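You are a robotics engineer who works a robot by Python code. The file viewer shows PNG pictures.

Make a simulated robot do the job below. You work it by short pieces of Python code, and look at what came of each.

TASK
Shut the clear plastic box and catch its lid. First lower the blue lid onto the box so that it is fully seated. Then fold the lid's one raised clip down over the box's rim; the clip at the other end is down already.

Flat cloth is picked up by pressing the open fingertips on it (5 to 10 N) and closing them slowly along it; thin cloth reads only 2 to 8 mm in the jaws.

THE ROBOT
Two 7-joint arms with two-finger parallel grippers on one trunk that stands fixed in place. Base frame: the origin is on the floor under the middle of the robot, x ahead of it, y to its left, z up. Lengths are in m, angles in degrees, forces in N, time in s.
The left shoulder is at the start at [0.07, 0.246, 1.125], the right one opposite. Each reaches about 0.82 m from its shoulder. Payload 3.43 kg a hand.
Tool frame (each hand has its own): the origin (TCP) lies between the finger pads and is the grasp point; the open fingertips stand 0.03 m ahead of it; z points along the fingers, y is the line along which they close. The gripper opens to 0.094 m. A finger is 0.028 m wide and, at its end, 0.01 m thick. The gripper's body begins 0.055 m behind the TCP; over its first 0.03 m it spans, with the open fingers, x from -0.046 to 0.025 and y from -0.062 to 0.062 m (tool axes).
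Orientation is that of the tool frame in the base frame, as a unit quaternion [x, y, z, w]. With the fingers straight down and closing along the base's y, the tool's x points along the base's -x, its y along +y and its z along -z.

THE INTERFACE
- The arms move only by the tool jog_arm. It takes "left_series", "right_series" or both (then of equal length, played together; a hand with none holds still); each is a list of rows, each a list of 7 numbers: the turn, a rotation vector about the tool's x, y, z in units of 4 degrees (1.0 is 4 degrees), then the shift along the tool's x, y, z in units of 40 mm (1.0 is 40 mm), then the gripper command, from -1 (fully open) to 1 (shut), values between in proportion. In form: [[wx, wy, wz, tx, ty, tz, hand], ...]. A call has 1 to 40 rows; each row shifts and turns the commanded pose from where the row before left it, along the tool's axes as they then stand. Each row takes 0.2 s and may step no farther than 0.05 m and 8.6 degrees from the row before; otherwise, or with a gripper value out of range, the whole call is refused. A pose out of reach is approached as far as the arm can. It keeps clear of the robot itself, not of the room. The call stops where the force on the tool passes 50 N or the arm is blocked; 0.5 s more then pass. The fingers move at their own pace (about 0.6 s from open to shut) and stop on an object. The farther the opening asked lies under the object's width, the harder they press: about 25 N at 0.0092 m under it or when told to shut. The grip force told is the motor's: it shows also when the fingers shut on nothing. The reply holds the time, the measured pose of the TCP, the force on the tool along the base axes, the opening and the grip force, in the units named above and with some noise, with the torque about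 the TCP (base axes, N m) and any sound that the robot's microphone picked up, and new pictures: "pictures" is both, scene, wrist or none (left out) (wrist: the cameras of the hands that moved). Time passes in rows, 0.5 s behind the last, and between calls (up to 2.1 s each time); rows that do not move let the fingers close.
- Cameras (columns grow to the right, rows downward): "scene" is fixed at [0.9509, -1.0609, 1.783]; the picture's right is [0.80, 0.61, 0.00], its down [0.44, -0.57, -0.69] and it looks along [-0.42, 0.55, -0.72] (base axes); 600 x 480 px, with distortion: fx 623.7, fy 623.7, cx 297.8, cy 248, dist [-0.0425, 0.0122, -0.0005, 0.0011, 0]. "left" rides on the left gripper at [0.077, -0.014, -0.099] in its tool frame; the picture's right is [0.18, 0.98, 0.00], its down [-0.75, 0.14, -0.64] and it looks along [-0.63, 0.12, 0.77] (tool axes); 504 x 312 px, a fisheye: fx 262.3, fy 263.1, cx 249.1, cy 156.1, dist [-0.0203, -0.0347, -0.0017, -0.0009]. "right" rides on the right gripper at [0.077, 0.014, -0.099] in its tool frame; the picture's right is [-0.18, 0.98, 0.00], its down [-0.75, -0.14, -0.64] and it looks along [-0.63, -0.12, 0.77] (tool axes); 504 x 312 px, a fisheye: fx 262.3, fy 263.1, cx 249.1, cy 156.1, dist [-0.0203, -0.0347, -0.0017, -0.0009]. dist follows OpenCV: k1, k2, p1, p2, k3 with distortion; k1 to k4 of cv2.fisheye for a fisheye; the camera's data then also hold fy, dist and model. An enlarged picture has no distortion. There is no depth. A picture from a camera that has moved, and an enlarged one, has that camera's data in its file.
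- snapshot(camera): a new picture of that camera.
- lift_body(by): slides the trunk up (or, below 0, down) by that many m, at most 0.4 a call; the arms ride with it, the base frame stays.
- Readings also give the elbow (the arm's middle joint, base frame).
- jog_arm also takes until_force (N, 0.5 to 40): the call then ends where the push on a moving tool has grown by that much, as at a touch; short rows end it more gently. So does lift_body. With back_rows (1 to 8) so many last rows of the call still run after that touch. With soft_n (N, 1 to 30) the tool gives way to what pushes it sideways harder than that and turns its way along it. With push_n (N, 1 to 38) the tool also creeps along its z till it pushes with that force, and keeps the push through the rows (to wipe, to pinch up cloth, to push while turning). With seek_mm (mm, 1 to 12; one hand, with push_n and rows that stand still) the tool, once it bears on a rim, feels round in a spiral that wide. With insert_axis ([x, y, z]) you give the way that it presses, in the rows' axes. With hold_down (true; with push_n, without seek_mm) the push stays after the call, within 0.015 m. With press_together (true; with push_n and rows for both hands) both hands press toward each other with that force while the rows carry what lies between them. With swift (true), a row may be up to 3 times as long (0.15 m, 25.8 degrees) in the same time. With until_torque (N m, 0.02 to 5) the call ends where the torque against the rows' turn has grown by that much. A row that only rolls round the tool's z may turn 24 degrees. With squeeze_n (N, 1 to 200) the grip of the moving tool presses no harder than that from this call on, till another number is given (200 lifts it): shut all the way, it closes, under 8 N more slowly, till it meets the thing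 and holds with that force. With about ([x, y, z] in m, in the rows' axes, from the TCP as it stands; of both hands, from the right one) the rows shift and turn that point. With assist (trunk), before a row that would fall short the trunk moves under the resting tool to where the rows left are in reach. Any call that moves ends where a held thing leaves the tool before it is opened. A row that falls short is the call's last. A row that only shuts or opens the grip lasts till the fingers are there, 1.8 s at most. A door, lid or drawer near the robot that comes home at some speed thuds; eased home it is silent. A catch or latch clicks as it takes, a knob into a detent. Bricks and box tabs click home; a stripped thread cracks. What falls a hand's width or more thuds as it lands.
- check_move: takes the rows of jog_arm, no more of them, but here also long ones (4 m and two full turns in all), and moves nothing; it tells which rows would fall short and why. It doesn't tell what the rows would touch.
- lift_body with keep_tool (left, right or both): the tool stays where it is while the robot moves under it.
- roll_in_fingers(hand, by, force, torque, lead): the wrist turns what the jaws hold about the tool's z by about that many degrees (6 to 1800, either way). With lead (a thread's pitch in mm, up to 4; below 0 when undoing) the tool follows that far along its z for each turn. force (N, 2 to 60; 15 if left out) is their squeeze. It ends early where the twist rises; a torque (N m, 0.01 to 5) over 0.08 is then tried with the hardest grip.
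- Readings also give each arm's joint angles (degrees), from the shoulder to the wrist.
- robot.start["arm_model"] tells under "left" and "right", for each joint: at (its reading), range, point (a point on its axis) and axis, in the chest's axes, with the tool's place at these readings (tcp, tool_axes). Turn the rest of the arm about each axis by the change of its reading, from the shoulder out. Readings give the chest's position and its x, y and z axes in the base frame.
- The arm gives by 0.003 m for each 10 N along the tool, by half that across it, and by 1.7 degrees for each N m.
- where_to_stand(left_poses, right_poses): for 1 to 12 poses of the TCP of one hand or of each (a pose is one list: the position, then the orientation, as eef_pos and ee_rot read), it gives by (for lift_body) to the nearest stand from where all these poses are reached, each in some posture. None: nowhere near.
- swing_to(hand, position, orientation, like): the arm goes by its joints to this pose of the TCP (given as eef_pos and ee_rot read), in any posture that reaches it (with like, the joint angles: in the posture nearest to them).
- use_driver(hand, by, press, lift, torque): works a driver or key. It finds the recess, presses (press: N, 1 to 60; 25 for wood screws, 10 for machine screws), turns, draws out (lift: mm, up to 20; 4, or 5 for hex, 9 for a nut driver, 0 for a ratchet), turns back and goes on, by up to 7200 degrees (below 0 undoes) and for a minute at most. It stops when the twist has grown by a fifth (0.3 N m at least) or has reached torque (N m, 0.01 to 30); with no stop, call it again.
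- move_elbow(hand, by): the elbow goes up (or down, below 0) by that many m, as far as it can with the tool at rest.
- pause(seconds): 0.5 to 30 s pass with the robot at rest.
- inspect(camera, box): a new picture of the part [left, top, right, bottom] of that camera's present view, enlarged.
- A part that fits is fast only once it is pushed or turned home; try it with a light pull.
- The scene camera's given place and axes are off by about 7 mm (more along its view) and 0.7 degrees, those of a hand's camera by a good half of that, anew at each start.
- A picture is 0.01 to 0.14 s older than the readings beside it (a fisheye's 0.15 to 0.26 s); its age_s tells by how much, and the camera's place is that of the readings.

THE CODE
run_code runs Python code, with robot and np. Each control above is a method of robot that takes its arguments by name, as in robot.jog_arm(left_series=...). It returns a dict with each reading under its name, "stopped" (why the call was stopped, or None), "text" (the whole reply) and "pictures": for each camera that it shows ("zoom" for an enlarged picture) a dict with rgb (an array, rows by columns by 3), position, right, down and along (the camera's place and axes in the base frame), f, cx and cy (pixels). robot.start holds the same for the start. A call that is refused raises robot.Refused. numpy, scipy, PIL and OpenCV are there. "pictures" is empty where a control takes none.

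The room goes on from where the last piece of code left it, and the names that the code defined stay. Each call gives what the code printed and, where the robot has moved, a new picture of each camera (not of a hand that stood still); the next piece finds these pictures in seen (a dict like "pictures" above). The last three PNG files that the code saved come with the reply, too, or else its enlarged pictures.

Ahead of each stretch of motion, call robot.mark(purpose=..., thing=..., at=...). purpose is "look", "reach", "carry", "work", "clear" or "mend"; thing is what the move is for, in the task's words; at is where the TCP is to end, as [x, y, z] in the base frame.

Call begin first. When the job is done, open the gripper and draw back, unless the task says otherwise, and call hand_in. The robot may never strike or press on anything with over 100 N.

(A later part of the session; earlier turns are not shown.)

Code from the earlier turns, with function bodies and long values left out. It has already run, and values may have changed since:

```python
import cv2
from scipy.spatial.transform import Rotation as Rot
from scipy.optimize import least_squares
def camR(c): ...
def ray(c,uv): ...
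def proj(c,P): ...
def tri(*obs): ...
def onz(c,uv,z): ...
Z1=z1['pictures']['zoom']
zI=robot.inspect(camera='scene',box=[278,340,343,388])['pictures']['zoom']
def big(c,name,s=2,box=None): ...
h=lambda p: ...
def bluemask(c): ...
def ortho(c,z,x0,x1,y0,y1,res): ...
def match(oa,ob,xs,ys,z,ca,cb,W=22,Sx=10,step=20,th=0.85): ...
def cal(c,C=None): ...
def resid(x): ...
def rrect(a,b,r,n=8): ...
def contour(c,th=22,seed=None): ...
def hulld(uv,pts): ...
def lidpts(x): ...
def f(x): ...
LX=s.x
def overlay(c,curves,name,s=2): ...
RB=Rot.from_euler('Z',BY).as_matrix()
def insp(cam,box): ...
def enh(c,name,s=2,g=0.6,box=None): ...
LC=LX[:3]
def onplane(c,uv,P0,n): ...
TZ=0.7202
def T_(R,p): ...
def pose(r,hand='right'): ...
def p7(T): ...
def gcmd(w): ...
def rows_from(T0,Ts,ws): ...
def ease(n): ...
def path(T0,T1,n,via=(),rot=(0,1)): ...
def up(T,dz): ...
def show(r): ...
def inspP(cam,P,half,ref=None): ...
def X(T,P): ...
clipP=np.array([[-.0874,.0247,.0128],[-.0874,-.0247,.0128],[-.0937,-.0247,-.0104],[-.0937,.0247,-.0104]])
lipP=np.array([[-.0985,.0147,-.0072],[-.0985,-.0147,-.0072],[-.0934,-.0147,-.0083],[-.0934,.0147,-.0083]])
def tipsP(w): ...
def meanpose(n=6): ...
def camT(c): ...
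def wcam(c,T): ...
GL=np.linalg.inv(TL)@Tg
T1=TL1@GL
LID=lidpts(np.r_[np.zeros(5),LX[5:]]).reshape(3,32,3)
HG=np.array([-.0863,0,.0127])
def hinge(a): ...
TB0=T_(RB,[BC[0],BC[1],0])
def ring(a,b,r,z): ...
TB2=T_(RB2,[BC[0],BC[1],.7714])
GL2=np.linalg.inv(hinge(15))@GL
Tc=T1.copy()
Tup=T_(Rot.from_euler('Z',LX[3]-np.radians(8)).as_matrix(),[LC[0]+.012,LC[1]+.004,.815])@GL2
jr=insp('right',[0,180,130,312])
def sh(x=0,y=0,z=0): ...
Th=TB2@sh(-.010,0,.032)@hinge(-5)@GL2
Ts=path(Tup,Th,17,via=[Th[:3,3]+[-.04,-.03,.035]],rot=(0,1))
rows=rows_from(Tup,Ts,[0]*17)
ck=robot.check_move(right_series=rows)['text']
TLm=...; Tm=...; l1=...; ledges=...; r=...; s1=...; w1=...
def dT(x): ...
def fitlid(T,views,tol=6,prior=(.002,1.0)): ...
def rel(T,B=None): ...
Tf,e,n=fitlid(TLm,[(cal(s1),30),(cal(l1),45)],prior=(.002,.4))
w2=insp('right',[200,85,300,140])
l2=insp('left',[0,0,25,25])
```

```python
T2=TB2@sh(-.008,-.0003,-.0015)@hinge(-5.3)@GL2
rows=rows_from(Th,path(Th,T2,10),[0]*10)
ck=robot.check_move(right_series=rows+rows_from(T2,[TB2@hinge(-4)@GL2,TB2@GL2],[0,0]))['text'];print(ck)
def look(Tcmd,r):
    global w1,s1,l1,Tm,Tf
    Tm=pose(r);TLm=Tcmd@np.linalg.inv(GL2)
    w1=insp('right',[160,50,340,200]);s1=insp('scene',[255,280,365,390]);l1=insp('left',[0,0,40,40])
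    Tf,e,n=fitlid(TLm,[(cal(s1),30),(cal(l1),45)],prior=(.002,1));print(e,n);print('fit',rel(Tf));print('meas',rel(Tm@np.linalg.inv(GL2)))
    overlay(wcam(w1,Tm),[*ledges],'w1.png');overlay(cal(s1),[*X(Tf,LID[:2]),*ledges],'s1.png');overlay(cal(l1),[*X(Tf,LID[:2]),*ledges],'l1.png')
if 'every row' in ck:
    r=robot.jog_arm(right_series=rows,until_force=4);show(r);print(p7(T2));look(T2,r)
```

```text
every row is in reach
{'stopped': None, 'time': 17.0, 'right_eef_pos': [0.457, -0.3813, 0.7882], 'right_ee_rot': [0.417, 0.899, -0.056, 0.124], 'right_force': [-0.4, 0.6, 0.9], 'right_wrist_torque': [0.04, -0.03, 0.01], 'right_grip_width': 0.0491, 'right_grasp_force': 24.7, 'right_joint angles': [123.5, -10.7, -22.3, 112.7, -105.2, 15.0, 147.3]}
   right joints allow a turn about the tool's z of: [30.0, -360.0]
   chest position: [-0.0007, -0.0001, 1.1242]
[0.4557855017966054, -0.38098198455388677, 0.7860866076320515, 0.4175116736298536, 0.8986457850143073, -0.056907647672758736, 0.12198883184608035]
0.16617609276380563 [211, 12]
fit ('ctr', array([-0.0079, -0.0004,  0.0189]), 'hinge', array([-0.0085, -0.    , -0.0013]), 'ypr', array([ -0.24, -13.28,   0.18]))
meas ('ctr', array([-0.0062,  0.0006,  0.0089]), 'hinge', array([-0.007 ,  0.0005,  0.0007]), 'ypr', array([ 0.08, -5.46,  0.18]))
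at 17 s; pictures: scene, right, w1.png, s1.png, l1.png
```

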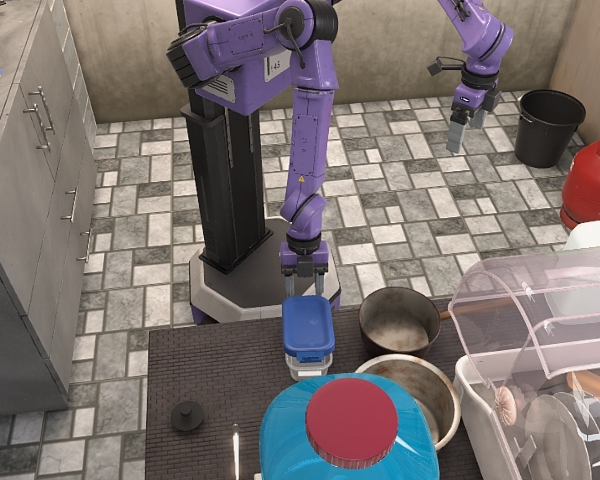

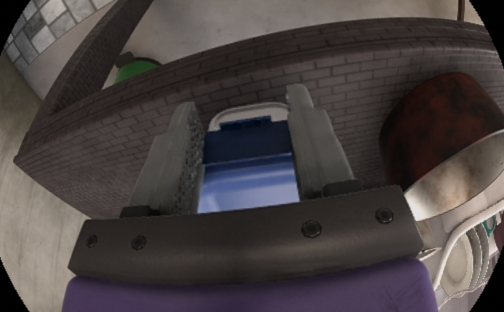

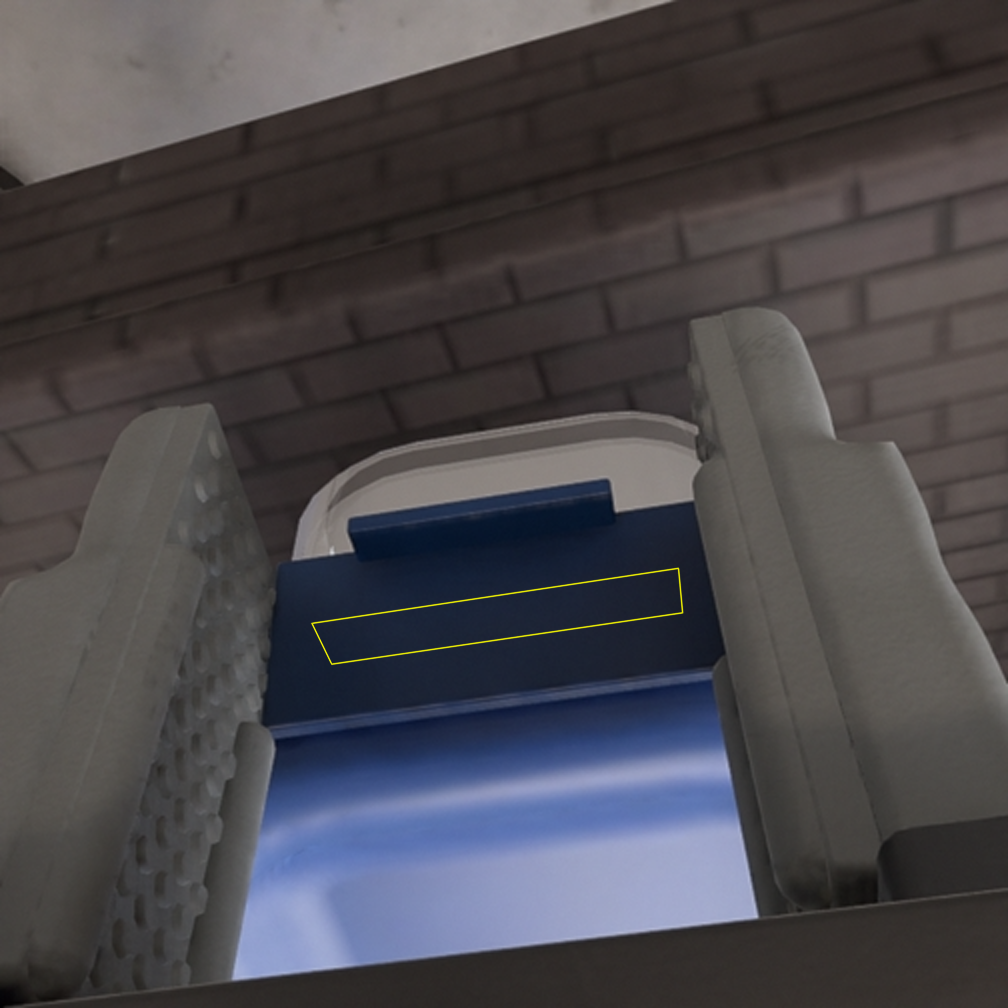

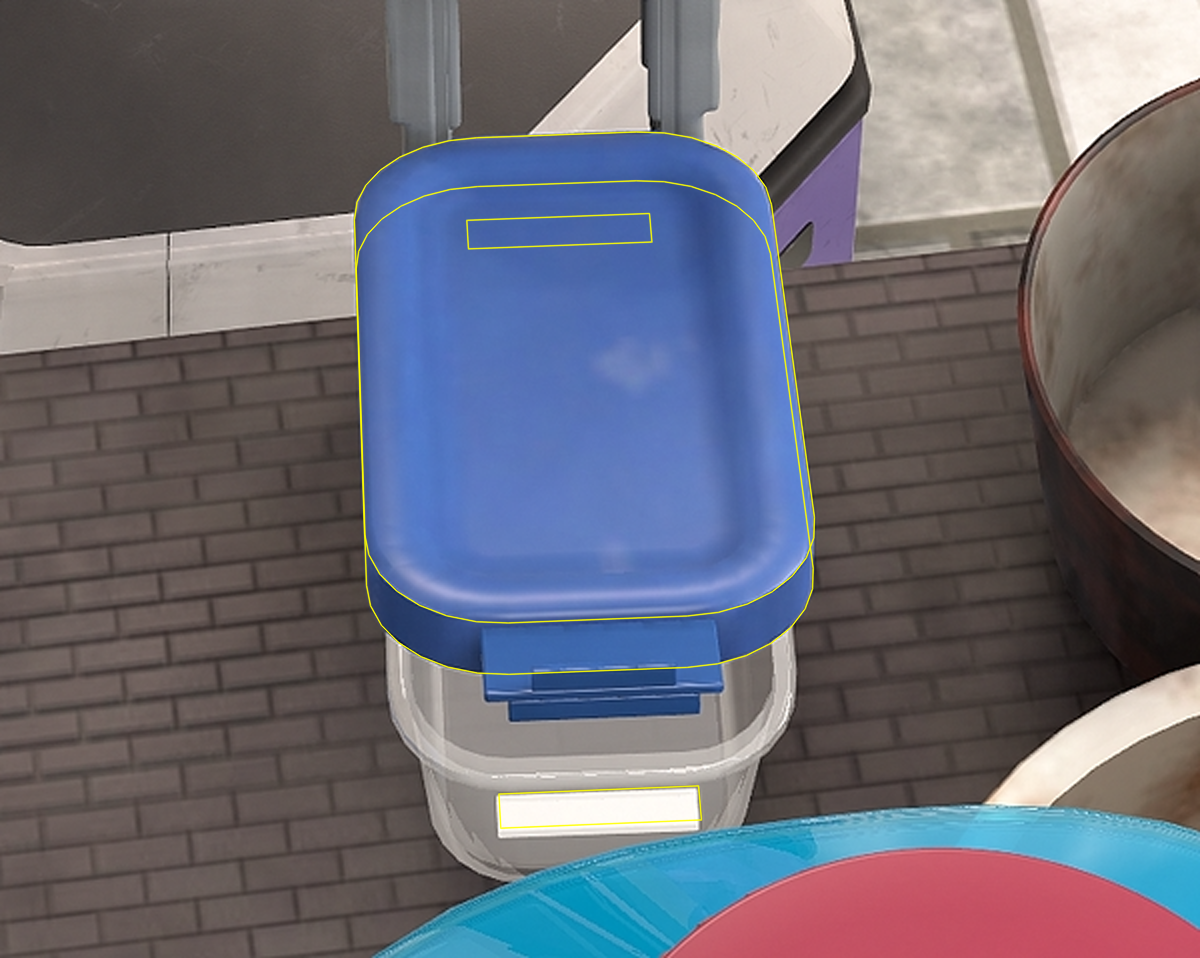

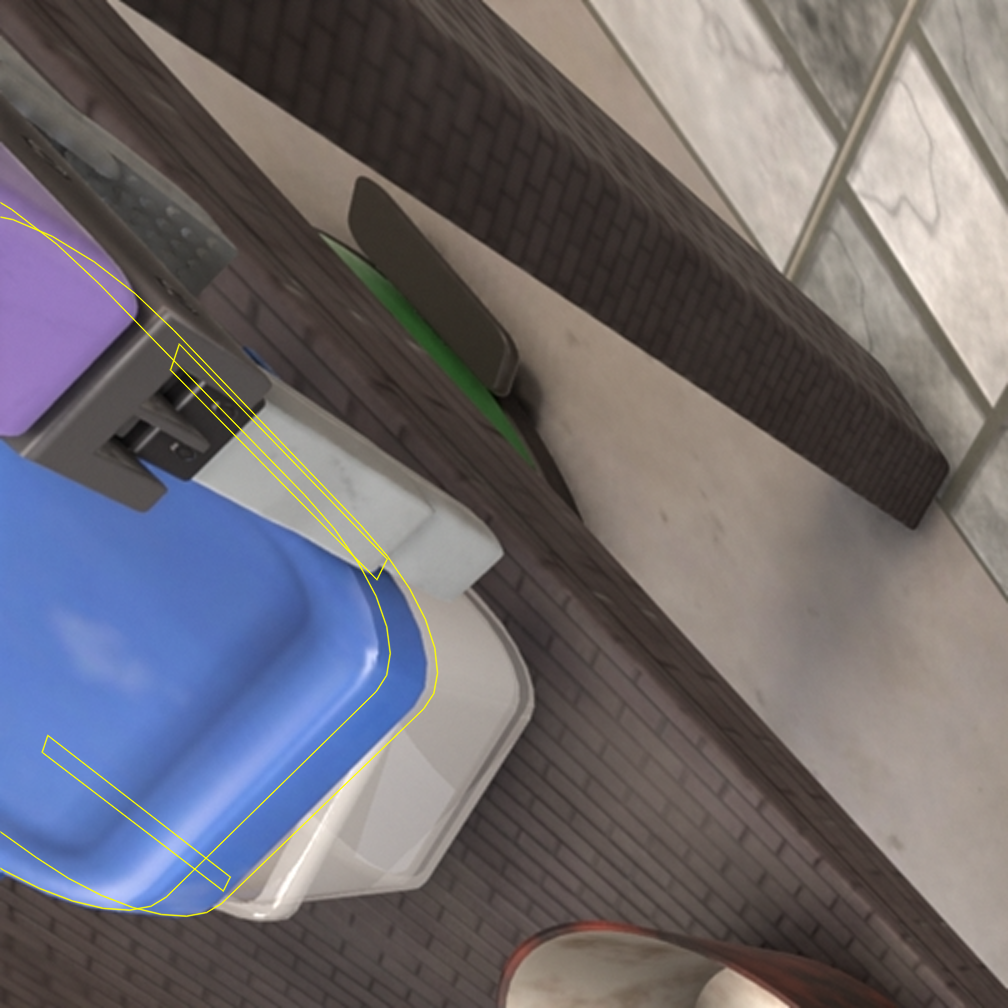

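```python
def fit2(T,views):
    for tol in (14,8,4,2.5): T,e,n=fitlid(T,views,tol=tol,prior=(.004,2))
    return T,e,n
def fit3(T,views,tols=(10,5,2.5)):
    # roll held to that of the tool
    P=LID.reshape(-1,3);K=[]
    for c,th in views:
        s_=cv2.resize(bluemask(c).astype(np.float32),None,fx=4,fy=4,interpolation=cv2.INTER_LINEAR)
        cs,_=cv2.findContours((s_>th).astype(np.uint8),cv2.RETR_EXTERNAL,cv2.CHAIN_APPROX_NONE)
        k=(np.vstack([q[::12,0] for q in cs if len(q)>400])+.5)/4-.5;H,W=c['rgb'].shape[:2]
        K.append((c,k[(k[:,0]>2)&(k[:,1]>2)&(k[:,0]<W-3)&(k[:,1]<H-3)]))
    x=np.zeros(6)
    for tol in tols:
        data=[(c,k[np.abs(hulld(proj(c,X(T@dT(x),P)),k))<tol]) for c,k in K]
        s=least_squares(lambda x:np.r_[np.concatenate([hulld(proj(c,X(T@dT(x),P)),k) for c,k in data]),x[3]*2000],x,x_scale=.001,loss='soft_l1',f_scale=.5);x=s.x
    return T@dT(x),np.median(np.abs(s.fun)),[len(k) for c,k in data]
Tf,e,n=fit3(T2@np.linalg.inv(GL2)@hinge(-7.5),[(cal(s1),30),(cal(l1),45)]);print(e,n,rel(Tf))
Tf2,e,n=fit2(Tf,[(cal(s1),30),(cal(l1),45)]);print(e,n,rel(Tf2))
# tool pose from the table pattern
w3=insp('right',[60,20,440,170])
Gt=(.30,.58,-.60,-.28,.0005)
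sT=insp('scene',[190,290,400,400])
A,xs,ys=ortho(cal(Z1),TZ,*Gt);B,_,_=ortho(wcam(w3,T2),TZ,*Gt)
m=match(A,B,xs,ys,TZ,cal(Z1),wcam(w3,T2),W=20,Sx=8,step=15,th=.6)
for a in m[::2]: print(a[0],a[1],round(a[4],2))
overlay(cal(l1),[*X(Tf,LID[:2])],'l1.png')
s2=insp('scene',[285,350,335,390]);overlay(cal(s2),ledges,'s2.png')
```

```text
0.3466807303703803 [243, 88] ('ctr', array([-0.0064, -0.0006,  0.021 ]), 'hinge', array([-0.007 , -0.0003,  0.0007]), 'ypr', array([ -0.18, -13.37,   0.06]))
0.337551982110611 [243, 92] ('ctr', array([-0.0066, -0.0006,  0.0208]), 'hinge', array([-0.0072, -0.0005,  0.0005]), 'ypr', array([ -0.09, -13.35,   0.23]))
[ 0.314  -0.586   0.7202] [0.0005 0.003  0.    ] 0.81
[ 0.314  -0.571   0.7202] [0.0007 0.0029 0.    ] 0.86
[ 0.314  -0.556   0.7202] [0.0008 0.0032 0.    ] 0.69
[ 0.3215 -0.586   0.7202] [0.0005 0.0031 0.    ] 0.64
[ 0.3215 -0.571   0.7202] [0.0006 0.0029 0.    ] 0.85
[ 0.3215 -0.556   0.7202] [0.0004 0.0027 0.    ] 0.84
[ 0.3215 -0.541   0.7202] [0.0007 0.0028 0.    ] 0.83
[ 0.329  -0.5635  0.7202] [0.0006 0.0029 0.    ] 0.76
[ 0.329  -0.5485  0.7202] [0.0005 0.0027 0.    ] 0.78
[ 0.3365 -0.5635  0.7202] [0.0006 0.0029 0.    ] 0.78
[ 0.3365 -0.5485  0.7202] [0.0005 0.0027 0.    ] 0.83
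[ 0.344  -0.556   0.7202] [0.0005 0.0029 0.    ] 0.82
[ 0.344  -0.541   0.7202] [0.0004 0.0027 0.    ] 0.83
[ 0.344  -0.526   0.7202] [0.0005 0.0024 0.    ] 0.63
[ 0.3515 -0.5485  0.7202] [0.0004 0.0028 0.    ] 0.8
[ 0.3515 -0.5335  0.7202] [0.0004 0.0025 0.    ] 0.85
[ 0.3515 -0.5185  0.7202] [0.0004 0.0024 0.    ] 0.71
[ 0.359  -0.5485  0.7202] [0.0005 0.0028 0.    ] 0.71
[ 0.359  -0.5335  0.7202] [0.0004 0.0026 0.    ] 0.84
[ 0.359  -0.5185  0.7202] [0.0004 0.0025 0.    ] 0.89
[ 0.359  -0.451   0.7202] [-0.    -0.003  0.   ] 0.8
[ 0.359  -0.436   0.7202] [ 0.0013 -0.0019  0.    ] 0.64
[ 0.3665 -0.5335  0.7202] [0.0003 0.0026 0.    ] 0.86
[ 0.3665 -0.5185  0.7202] [0.0002 0.0023 0.    ] 0.87
[ 0.3665 -0.451   0.7202] [-0.0003 -0.0032  0.    ] 0.67
[ 0.374  -0.526   0.7202] [0.0002 0.0024 0.    ] 0.89
[ 0.374  -0.511   0.7202] [-0.0001  0.0022  0.    ] 0.85
[ 0.3815 -0.5335  0.7202] [0.0002 0.0024 0.    ] 0.68
[ 0.3815 -0.5185  0.7202] [0.0002 0.0023 0.    ] 0.88
[ 0.3815 -0.5035  0.7202] [-0.0001  0.0022  0.    ] 0.87
[ 0.389  -0.526   0.7202] [0.0001 0.0025 0.    ] 0.65
[ 0.389  -0.511   0.7202] [0.0001 0.0023 0.    ] 0.89
[ 0.389  -0.496   0.7202] [-0.0001  0.0022  0.    ] 0.9
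[ 0.3965 -0.571   0.7202] [ 0.0014 -0.0024  0.    ] 0.62
[ 0.3965 -0.511   0.7202] [0.     0.0024 0.    ] 0.89
[ 0.3965 -0.496   0.7202] [-0.0001  0.0022  0.    ] 0.9
[ 0.3965 -0.481   0.7202] [-0.0001  0.002   0.    ] 0.9
[ 0.404  -0.5035  0.7202] [-0.      0.0023  0.    ] 0.9
[ 0.404  -0.4885  0.7202] [-0.0002  0.0021  0.    ] 0.91
[ 0.404  -0.4735  0.7202] [-0.0001  0.0019  0.    ] 0.89
[ 0.4115 -0.496   0.7202] [-0.0002  0.0022  0.    ] 0.91
[ 0.4115 -0.481   0.7202] [-0.0002  0.002   0.    ] 0.9
[ 0.4115 -0.466   0.7202] [-0.0002  0.0018  0.    ] 0.88
[ 0.419  -0.4735  0.7202] [-0.0002  0.002   0.    ] 0.66
[ 0.419  -0.4585  0.7202] [-0.0004  0.0017  0.    ] 0.85
[ 0.4565 -0.5485  0.7202] [0.002  0.0031 0.    ] 0.68
[ 0.4565 -0.4135  0.7202] [ 0.0016 -0.0035  0.    ] 0.7
[ 0.464  -0.436   0.7202] [-0.0032 -0.0026  0.    ] 0.72
[ 0.464  -0.4135  0.7202] [ 0.0019 -0.0023  0.    ] 0.85
[ 0.4715 -0.421   0.7202] [-0.0005  0.0015  0.    ] 0.75
[ 0.4715 -0.406   0.7202] [ 0.0027 -0.0011  0.    ] 0.84
[ 0.479  -0.4135  0.7202] [ 0.0009 -0.002   0.    ] 0.73
[ 0.4865 -0.406   0.7202] [-0.0003  0.0009  0.    ] 0.77
[ 0.494  -0.4135  0.7202] [-0.0031  0.0019  0.    ] 0.66
[ 0.509  -0.586   0.7202] [-0.0037 -0.001   0.    ] 0.76
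[ 0.509  -0.3985  0.7202] [-0.0024 -0.0029  0.    ] 0.68
[ 0.524  -0.376   0.7202] [-0.003  -0.0016  0.    ] 0.69
[ 0.524  -0.3535  0.7202] [-0.0008  0.0008  0.    ] 0.94
[ 0.5315 -0.376   0.7202] [-0.0034 -0.0007  0.    ] 0.7
[ 0.5315 -0.361   0.7202] [-0.001   0.0009  0.    ] 0.95
[ 0.5315 -0.346   0.7202] [-0.0008  0.0008  0.    ] 0.9
[ 0.539  -0.376   0.7202] [-0.0012  0.0012  0.    ] 0.91
[ 0.539  -0.361   0.7202] [-0.0011  0.001   0.    ] 0.93
[ 0.539  -0.346   0.7202] [-0.0009  0.0008  0.    ] 0.87
[ 0.539  -0.331   0.7202] [-0.001   0.0006  0.    ] 0.71
[ 0.5465 -0.3685  0.7202] [-0.0012  0.001   0.    ] 0.9
[ 0.5465 -0.3535  0.7202] [-0.0011  0.0009  0.    ] 0.86
[ 0.5465 -0.3385  0.7202] [-0.0009  0.0008  0.    ] 0.87
[ 0.5465 -0.3235  0.7202] [-0.0011  0.0006  0.    ] 0.6
[ 0.554  -0.376   0.7202] [-0.0015  0.001   0.    ] 0.91
[ 0.554  -0.361   0.7202] [-0.0013  0.0008  0.    ] 0.86
[ 0.554  -0.346   0.7202] [-0.0011  0.0009  0.    ] 0.86
[ 0.5615 -0.3835  0.7202] [-0.0016  0.0012  0.    ] 0.91
[ 0.5615 -0.3685  0.7202] [-0.0015  0.001   0.    ] 0.87
[ 0.5615 -0.3535  0.7202] [-0.0015  0.0007  0.    ] 0.85
at 17 s; pictures: l1.png, s2.png
```

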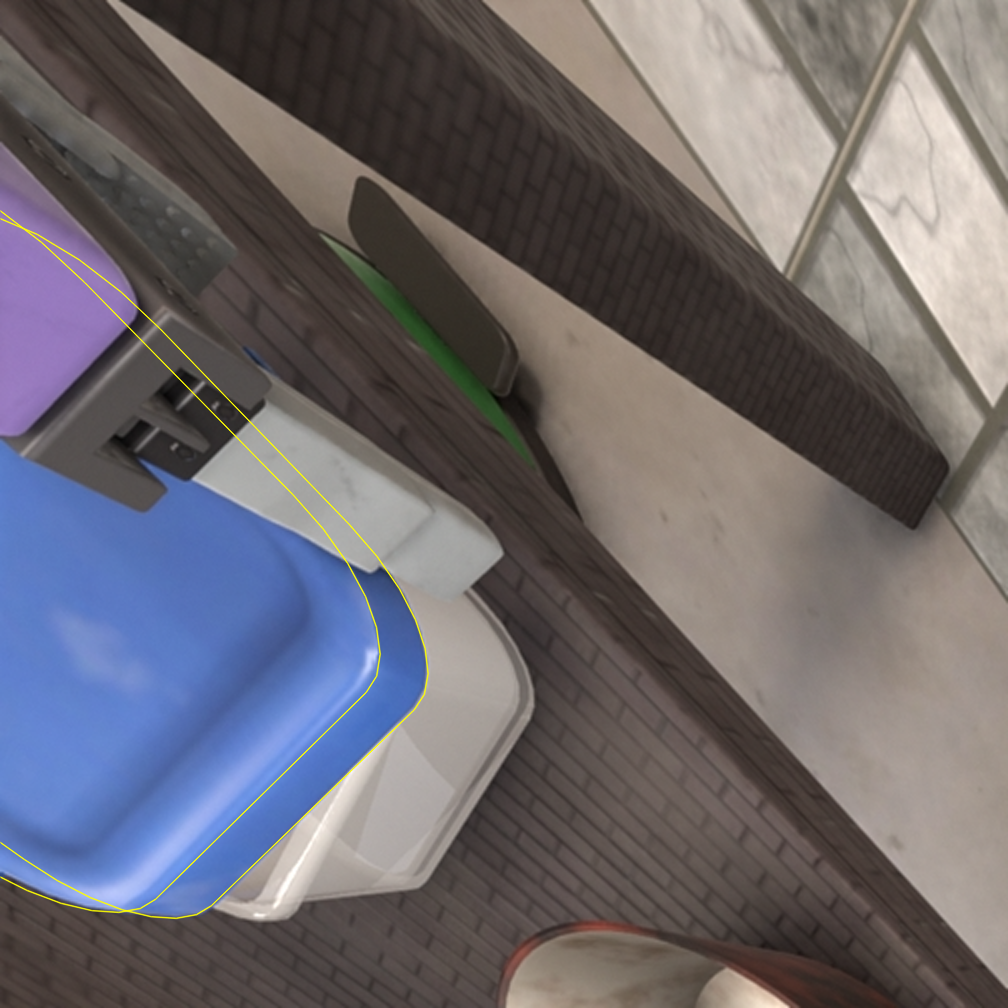

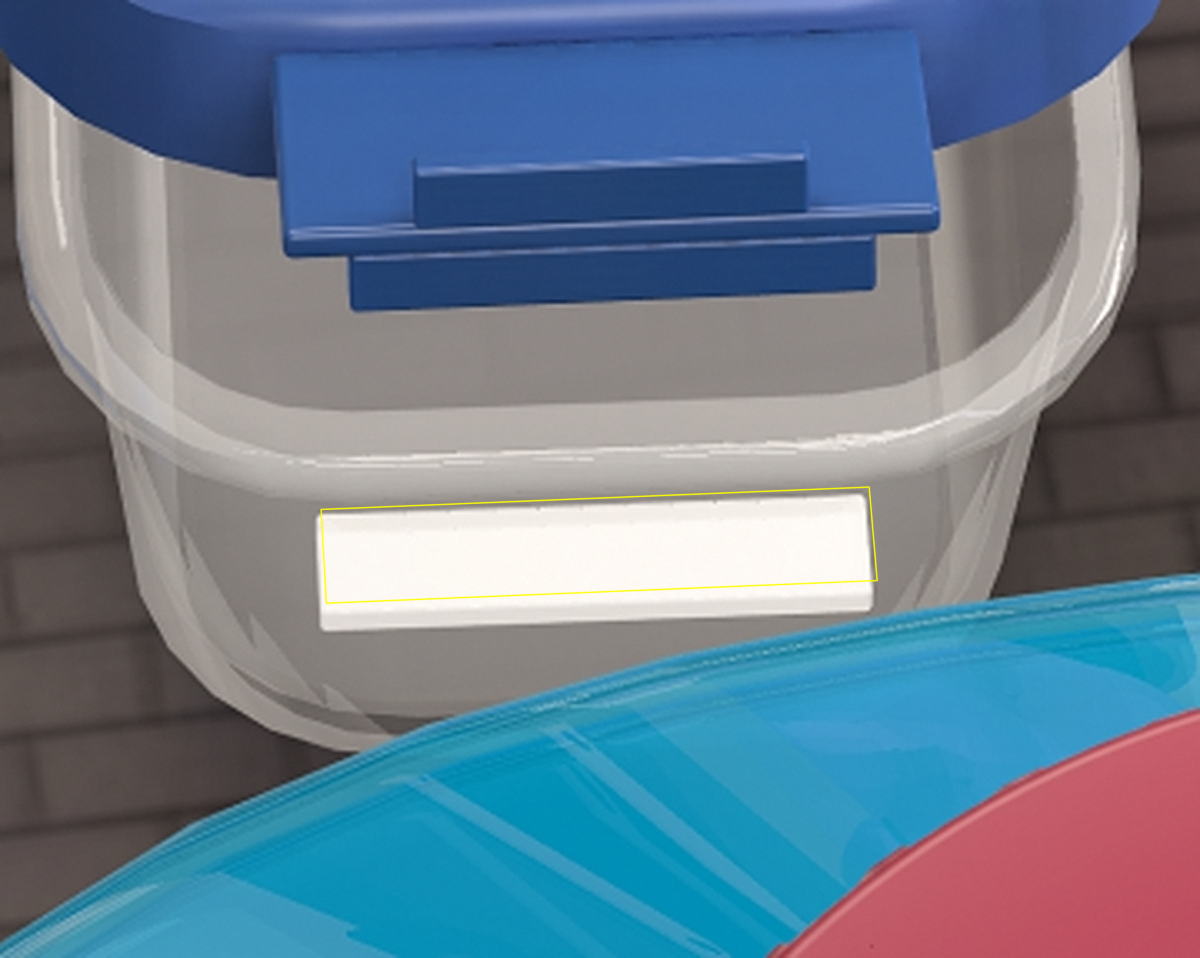

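```python
r=robot.pause(seconds=1.5);show(r);print(r['left_force'],r['left_wrist_torque']);print(rel(pose(r)@np.linalg.inv(GL2)))
l2=insp('left',[0,0,20,20]);print(l2['f'],l2['cx'],l2['cy']);enh(l2,'l2.png',s=5,g=1.3,box=[90,310,290,504])
s2=insp('scene',[275,288,340,340]);enh(s2,'s2.png',g=.9)
```

```text
{'stopped': None, 'time': 18.5, 'right_eef_pos': [0.4572, -0.3817, 0.7882], 'right_ee_rot': [0.417, 0.899, -0.057, 0.125], 'right_force': [0.1, 0.3, 1.7], 'right_wrist_torque': [0.0, -0.05, 0.03], 'right_grip_width': 0.0491, 'right_grasp_force': 24.6, 'right_joint angles': [123.4, -10.7, -22.3, 112.6, -105.3, 15.0, 147.3]}
   chest position: [-0.0007, -0.0001, 1.1242]
[-0.2, 0.0, 0.3] [0.0, -0.02, -0.02]
('ctr', array([-0.0057,  0.0005,  0.0092]), 'hinge', array([-0.0065,  0.0004,  0.0007]), 'ypr', array([ 0.08, -5.61,  0.13]))
446.2 956.7 956.7
at 18 s; pictures: scene, l2.png, s2.png
```

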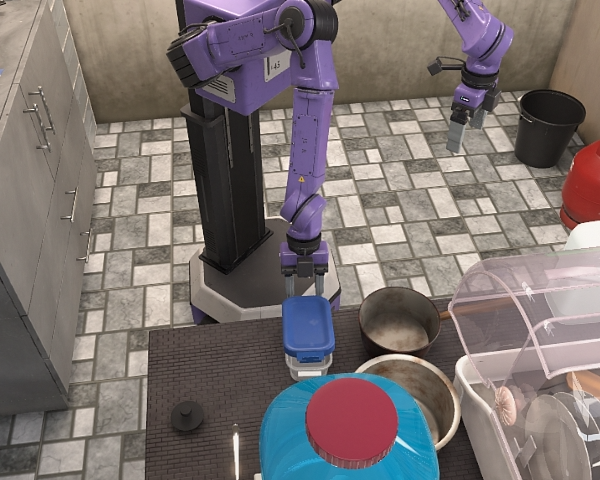

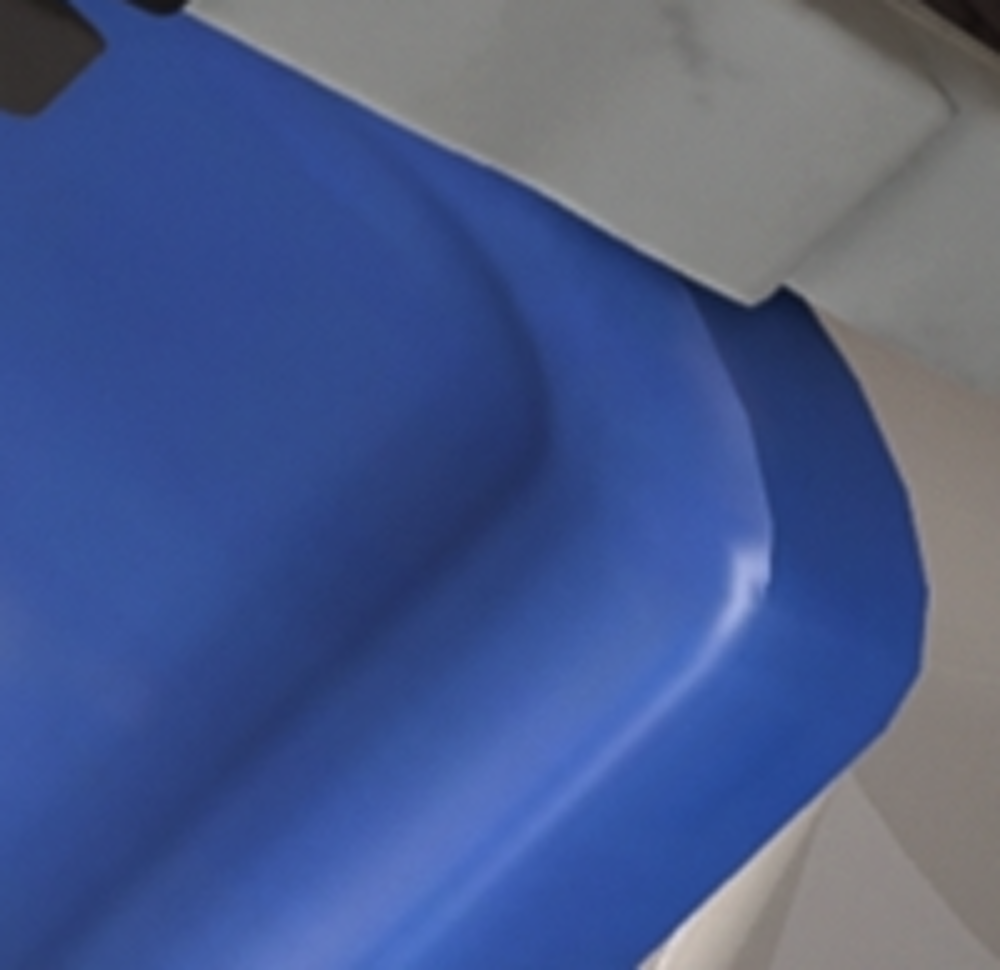

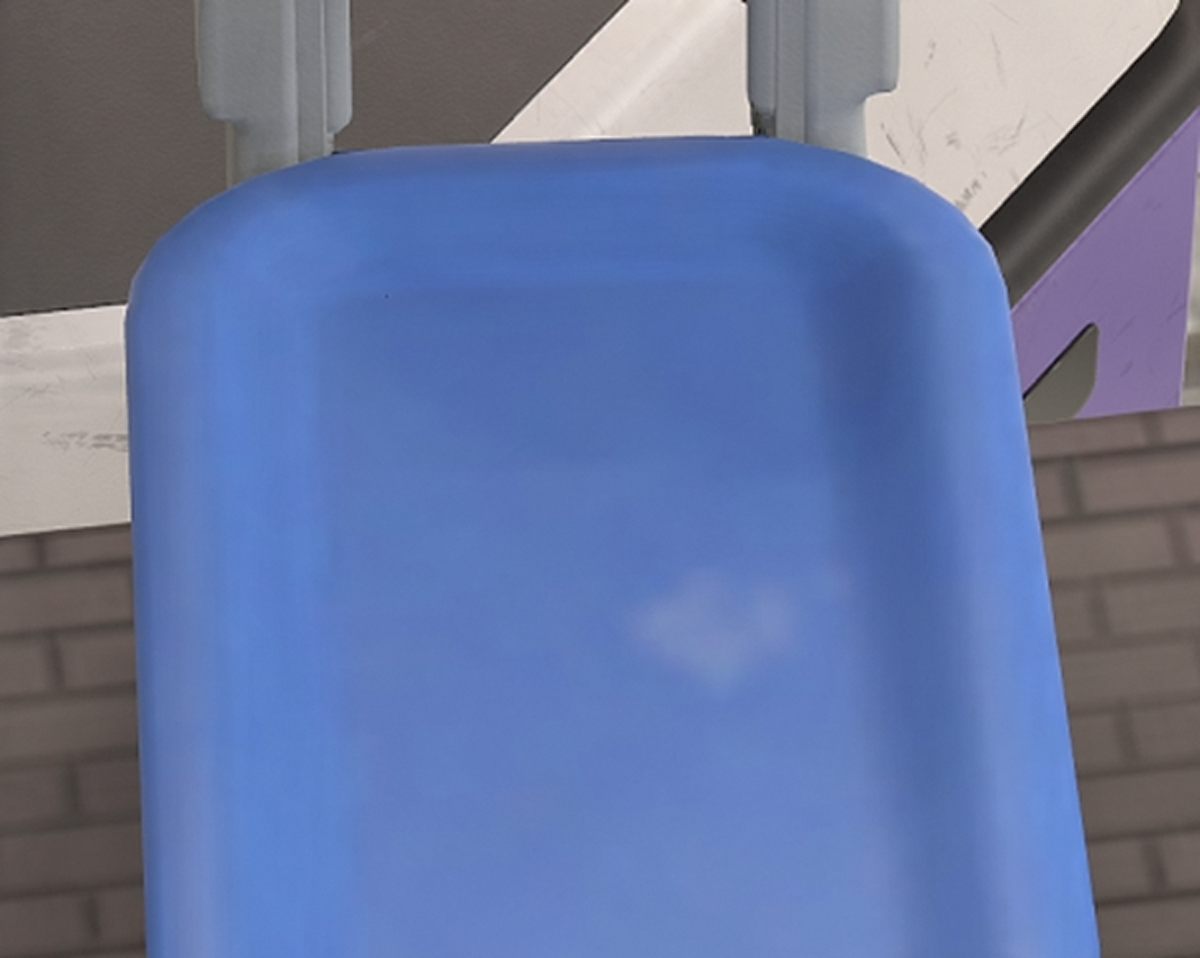

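```python
TB3=TB2@sh(.0006,-.0002,0)
def HP(x,z,a,y=0,B=None): return (TB3 if B is None else B)@sh(x,y,z)@hinge(a)@GL2
Tcur=TB2@sh(-.0068,-.0002,.0002)@hinge(-5.5)@GL2
seq=[(-.0074,.002,-5.5),(-.0068,.0048,-5),(-.005,.0068,-4.2),(-.0025,.0075,-3.2),(-.0005,.0075,-2),(0,.0075,-.7),(0,.0073,.7),(0,.007,2.5),(0,.0066,6),(0,.006,10.5),(0,.005,14.5),(0,.004,16.5)]
Ts=[HP(*s_) for s_ in seq];rows=rows_from(Tcur,Ts,[0]*len(Ts))
ck=robot.check_move(right_series=rows)['text'];print(ck)
def look(r,guess):
    global w1,s1,l1,Tm,Tf
    Tm=pose(r)
    w1=insp('right',[160,50,340,200]);s1=insp('scene',[255,285,365,390]);l1=insp('left',[0,0,40,40])
    Tf,e,n=fit3(guess,[(cal(s1),30),(cal(l1),45)]);print(e,n);print('fit',rel(Tf,TB3));print('meas',rel(Tm@np.linalg.inv(GL2),TB3))
    L=[X(TB3@np.linalg.inv(TB2),q) for q in ledges]
    overlay(wcam(w1,Tm),L,'w1.png');overlay(cal(s1),[X(Tf,LID[0]),*L],'s1.png');overlay(cal(l1),[X(Tf,LID[0]),*L],'l1.png')
if 'every row' in ck:
    robot.mark(purpose='carry',thing='blue lid',at=[float(v) for v in HP(0,0,0)[:3,3]])
    r=robot.jog_arm(right_series=rows);show(r);look(r,TB3@sh(0,0,.004)@hinge(1.3))
```

```text
every row is in reach
{'stopped': None, 'time': 21.5, 'right_eef_pos': [0.4636, -0.388, 0.7952], 'right_ee_rot': [0.42, 0.906, 0.022, -0.05], 'right_force': [-0.2, -0.3, -0.5], 'right_wrist_torque': [0.03, -0.02, -0.01], 'right_grip_width': 0.0492, 'right_grasp_force': 25.1, 'right_joint angles': [115.7, -9.2, -34.1, 97.3, -137.2, 54.9, 156.2]}
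   right joints allow a turn about the tool's z of: [30.0, -350.0]
   chest position: [-0.0005, -0.0002, 1.1242]
   heard: click
0.2872008974065974 [292, 87]
fit ('ctr', array([-0.    , -0.    ,  0.0012]), 'hinge', array([0.0003, 0.0002, 0.0034]), 'ypr', array([-0.11,  1.46,  0.  ]))
meas ('ctr', array([-0.0076,  0.0014, -0.0212]), 'hinge', array([-0.0005,  0.0014,  0.0027]), 'ypr', array([ 0.06, 16.43, -0.22]))
at 21 s; pictures: scene, right, w1.png, s1.png, l1.png
```

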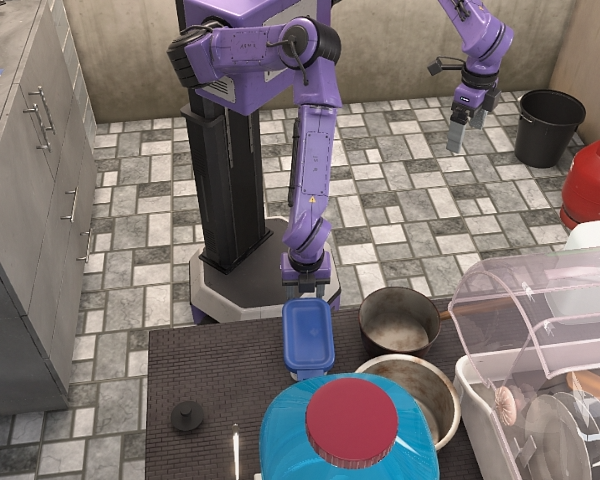

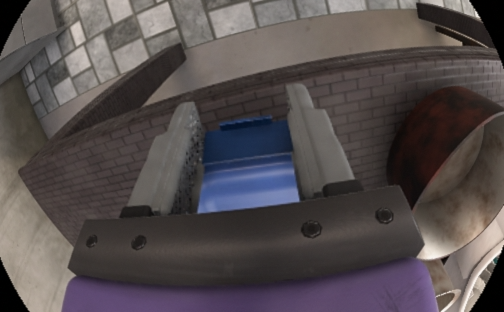

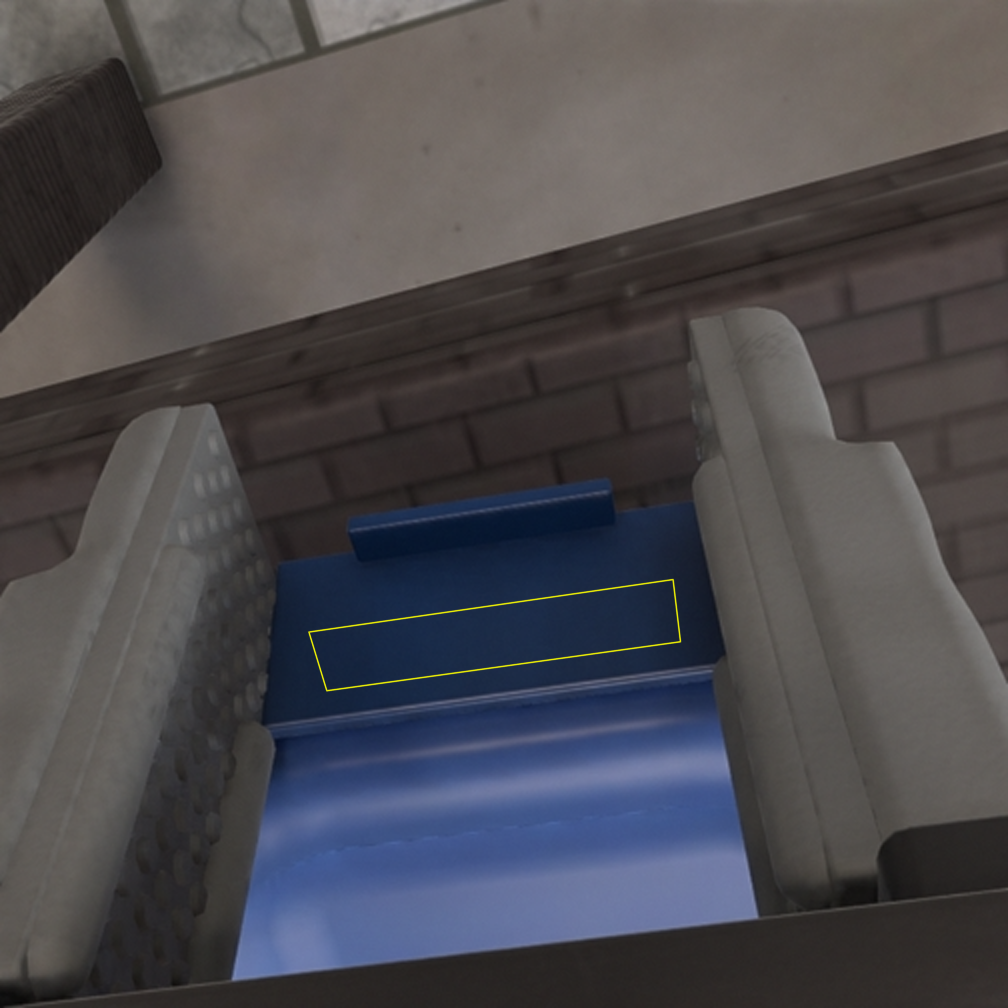

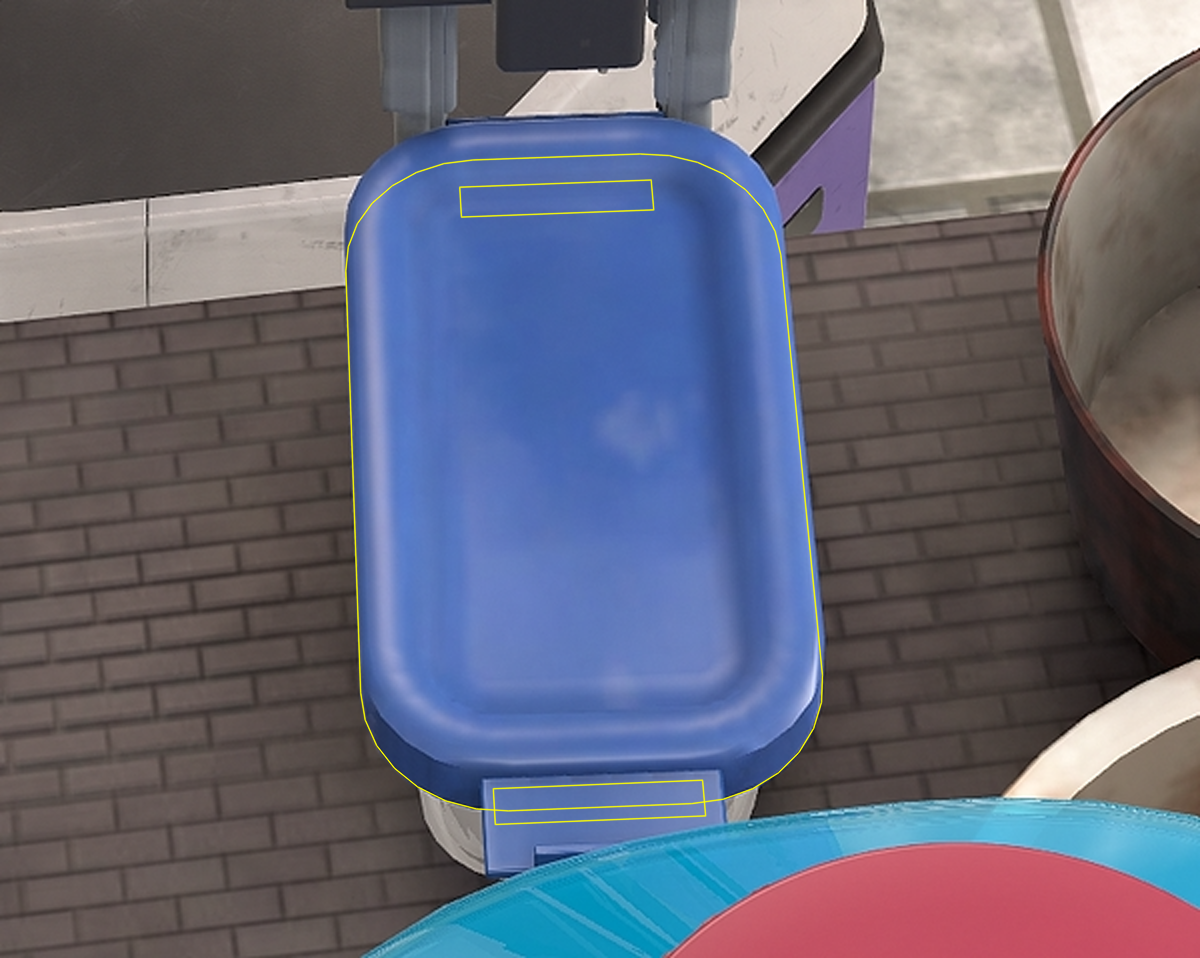

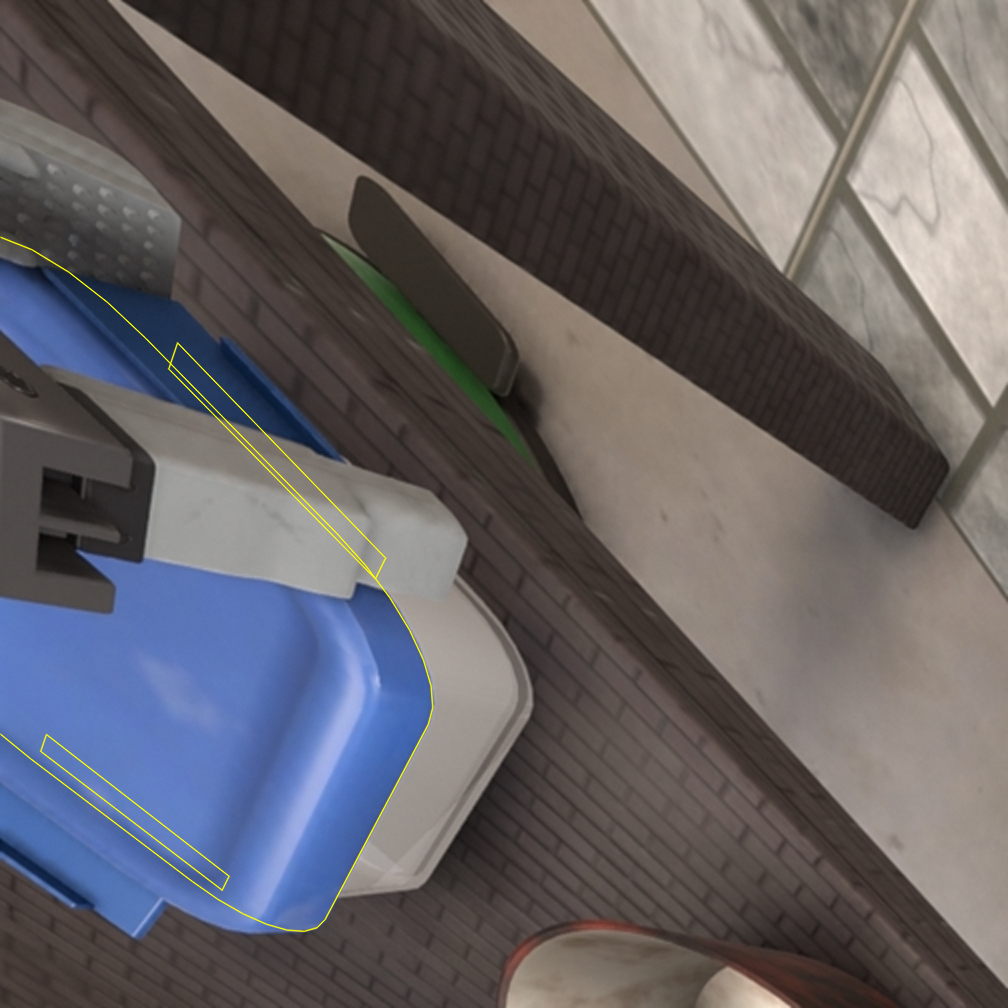

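```python
Ta=HP(.0002,.0034,16.5);Tb=HP(0,-.0014,16.5)
r=robot.jog_arm(right_series=rows_from(Ta,path(Ta,Tb,4),[0]*4),until_force=5);show(r);look(r,TB3@sh(0,0,-.0008))
```

```text
{'stopped': None, 'time': 22.9, 'right_eef_pos': [0.4627, -0.3894, 0.7921], 'right_ee_rot': [0.42, 0.906, 0.022, -0.049], 'right_force': [-2.0, 0.2, 2.2], 'right_wrist_torque': [0.0, -0.12, -0.02], 'right_grip_width': 0.0492, 'right_grasp_force': 24.6, 'right_joint angles': [115.6, -8.4, -33.1, 97.1, -137.5, 53.6, 156.9]}
   right joints allow a turn about the tool's z of: [30.0, -350.0]
   chest position: [-0.0011, -0.0001, 1.1249]
   heard: snap
0.35157136093073404 [289, 89]
fit ('ctr', array([-0.0003,  0.    ,  0.0004]), 'hinge', array([-0.0003,  0.0003,  0.0003]), 'ypr', array([-0.17, -0.05,  0.01]))
meas ('ctr', array([-0.007 , -0.0001, -0.0242]), 'hinge', array([ 0.    , -0.0002, -0.0004]), 'ypr', array([ 0.07, 16.33, -0.17]))
at 23 s; pictures: scene, right, w1.png, s1.png, l1.png
```

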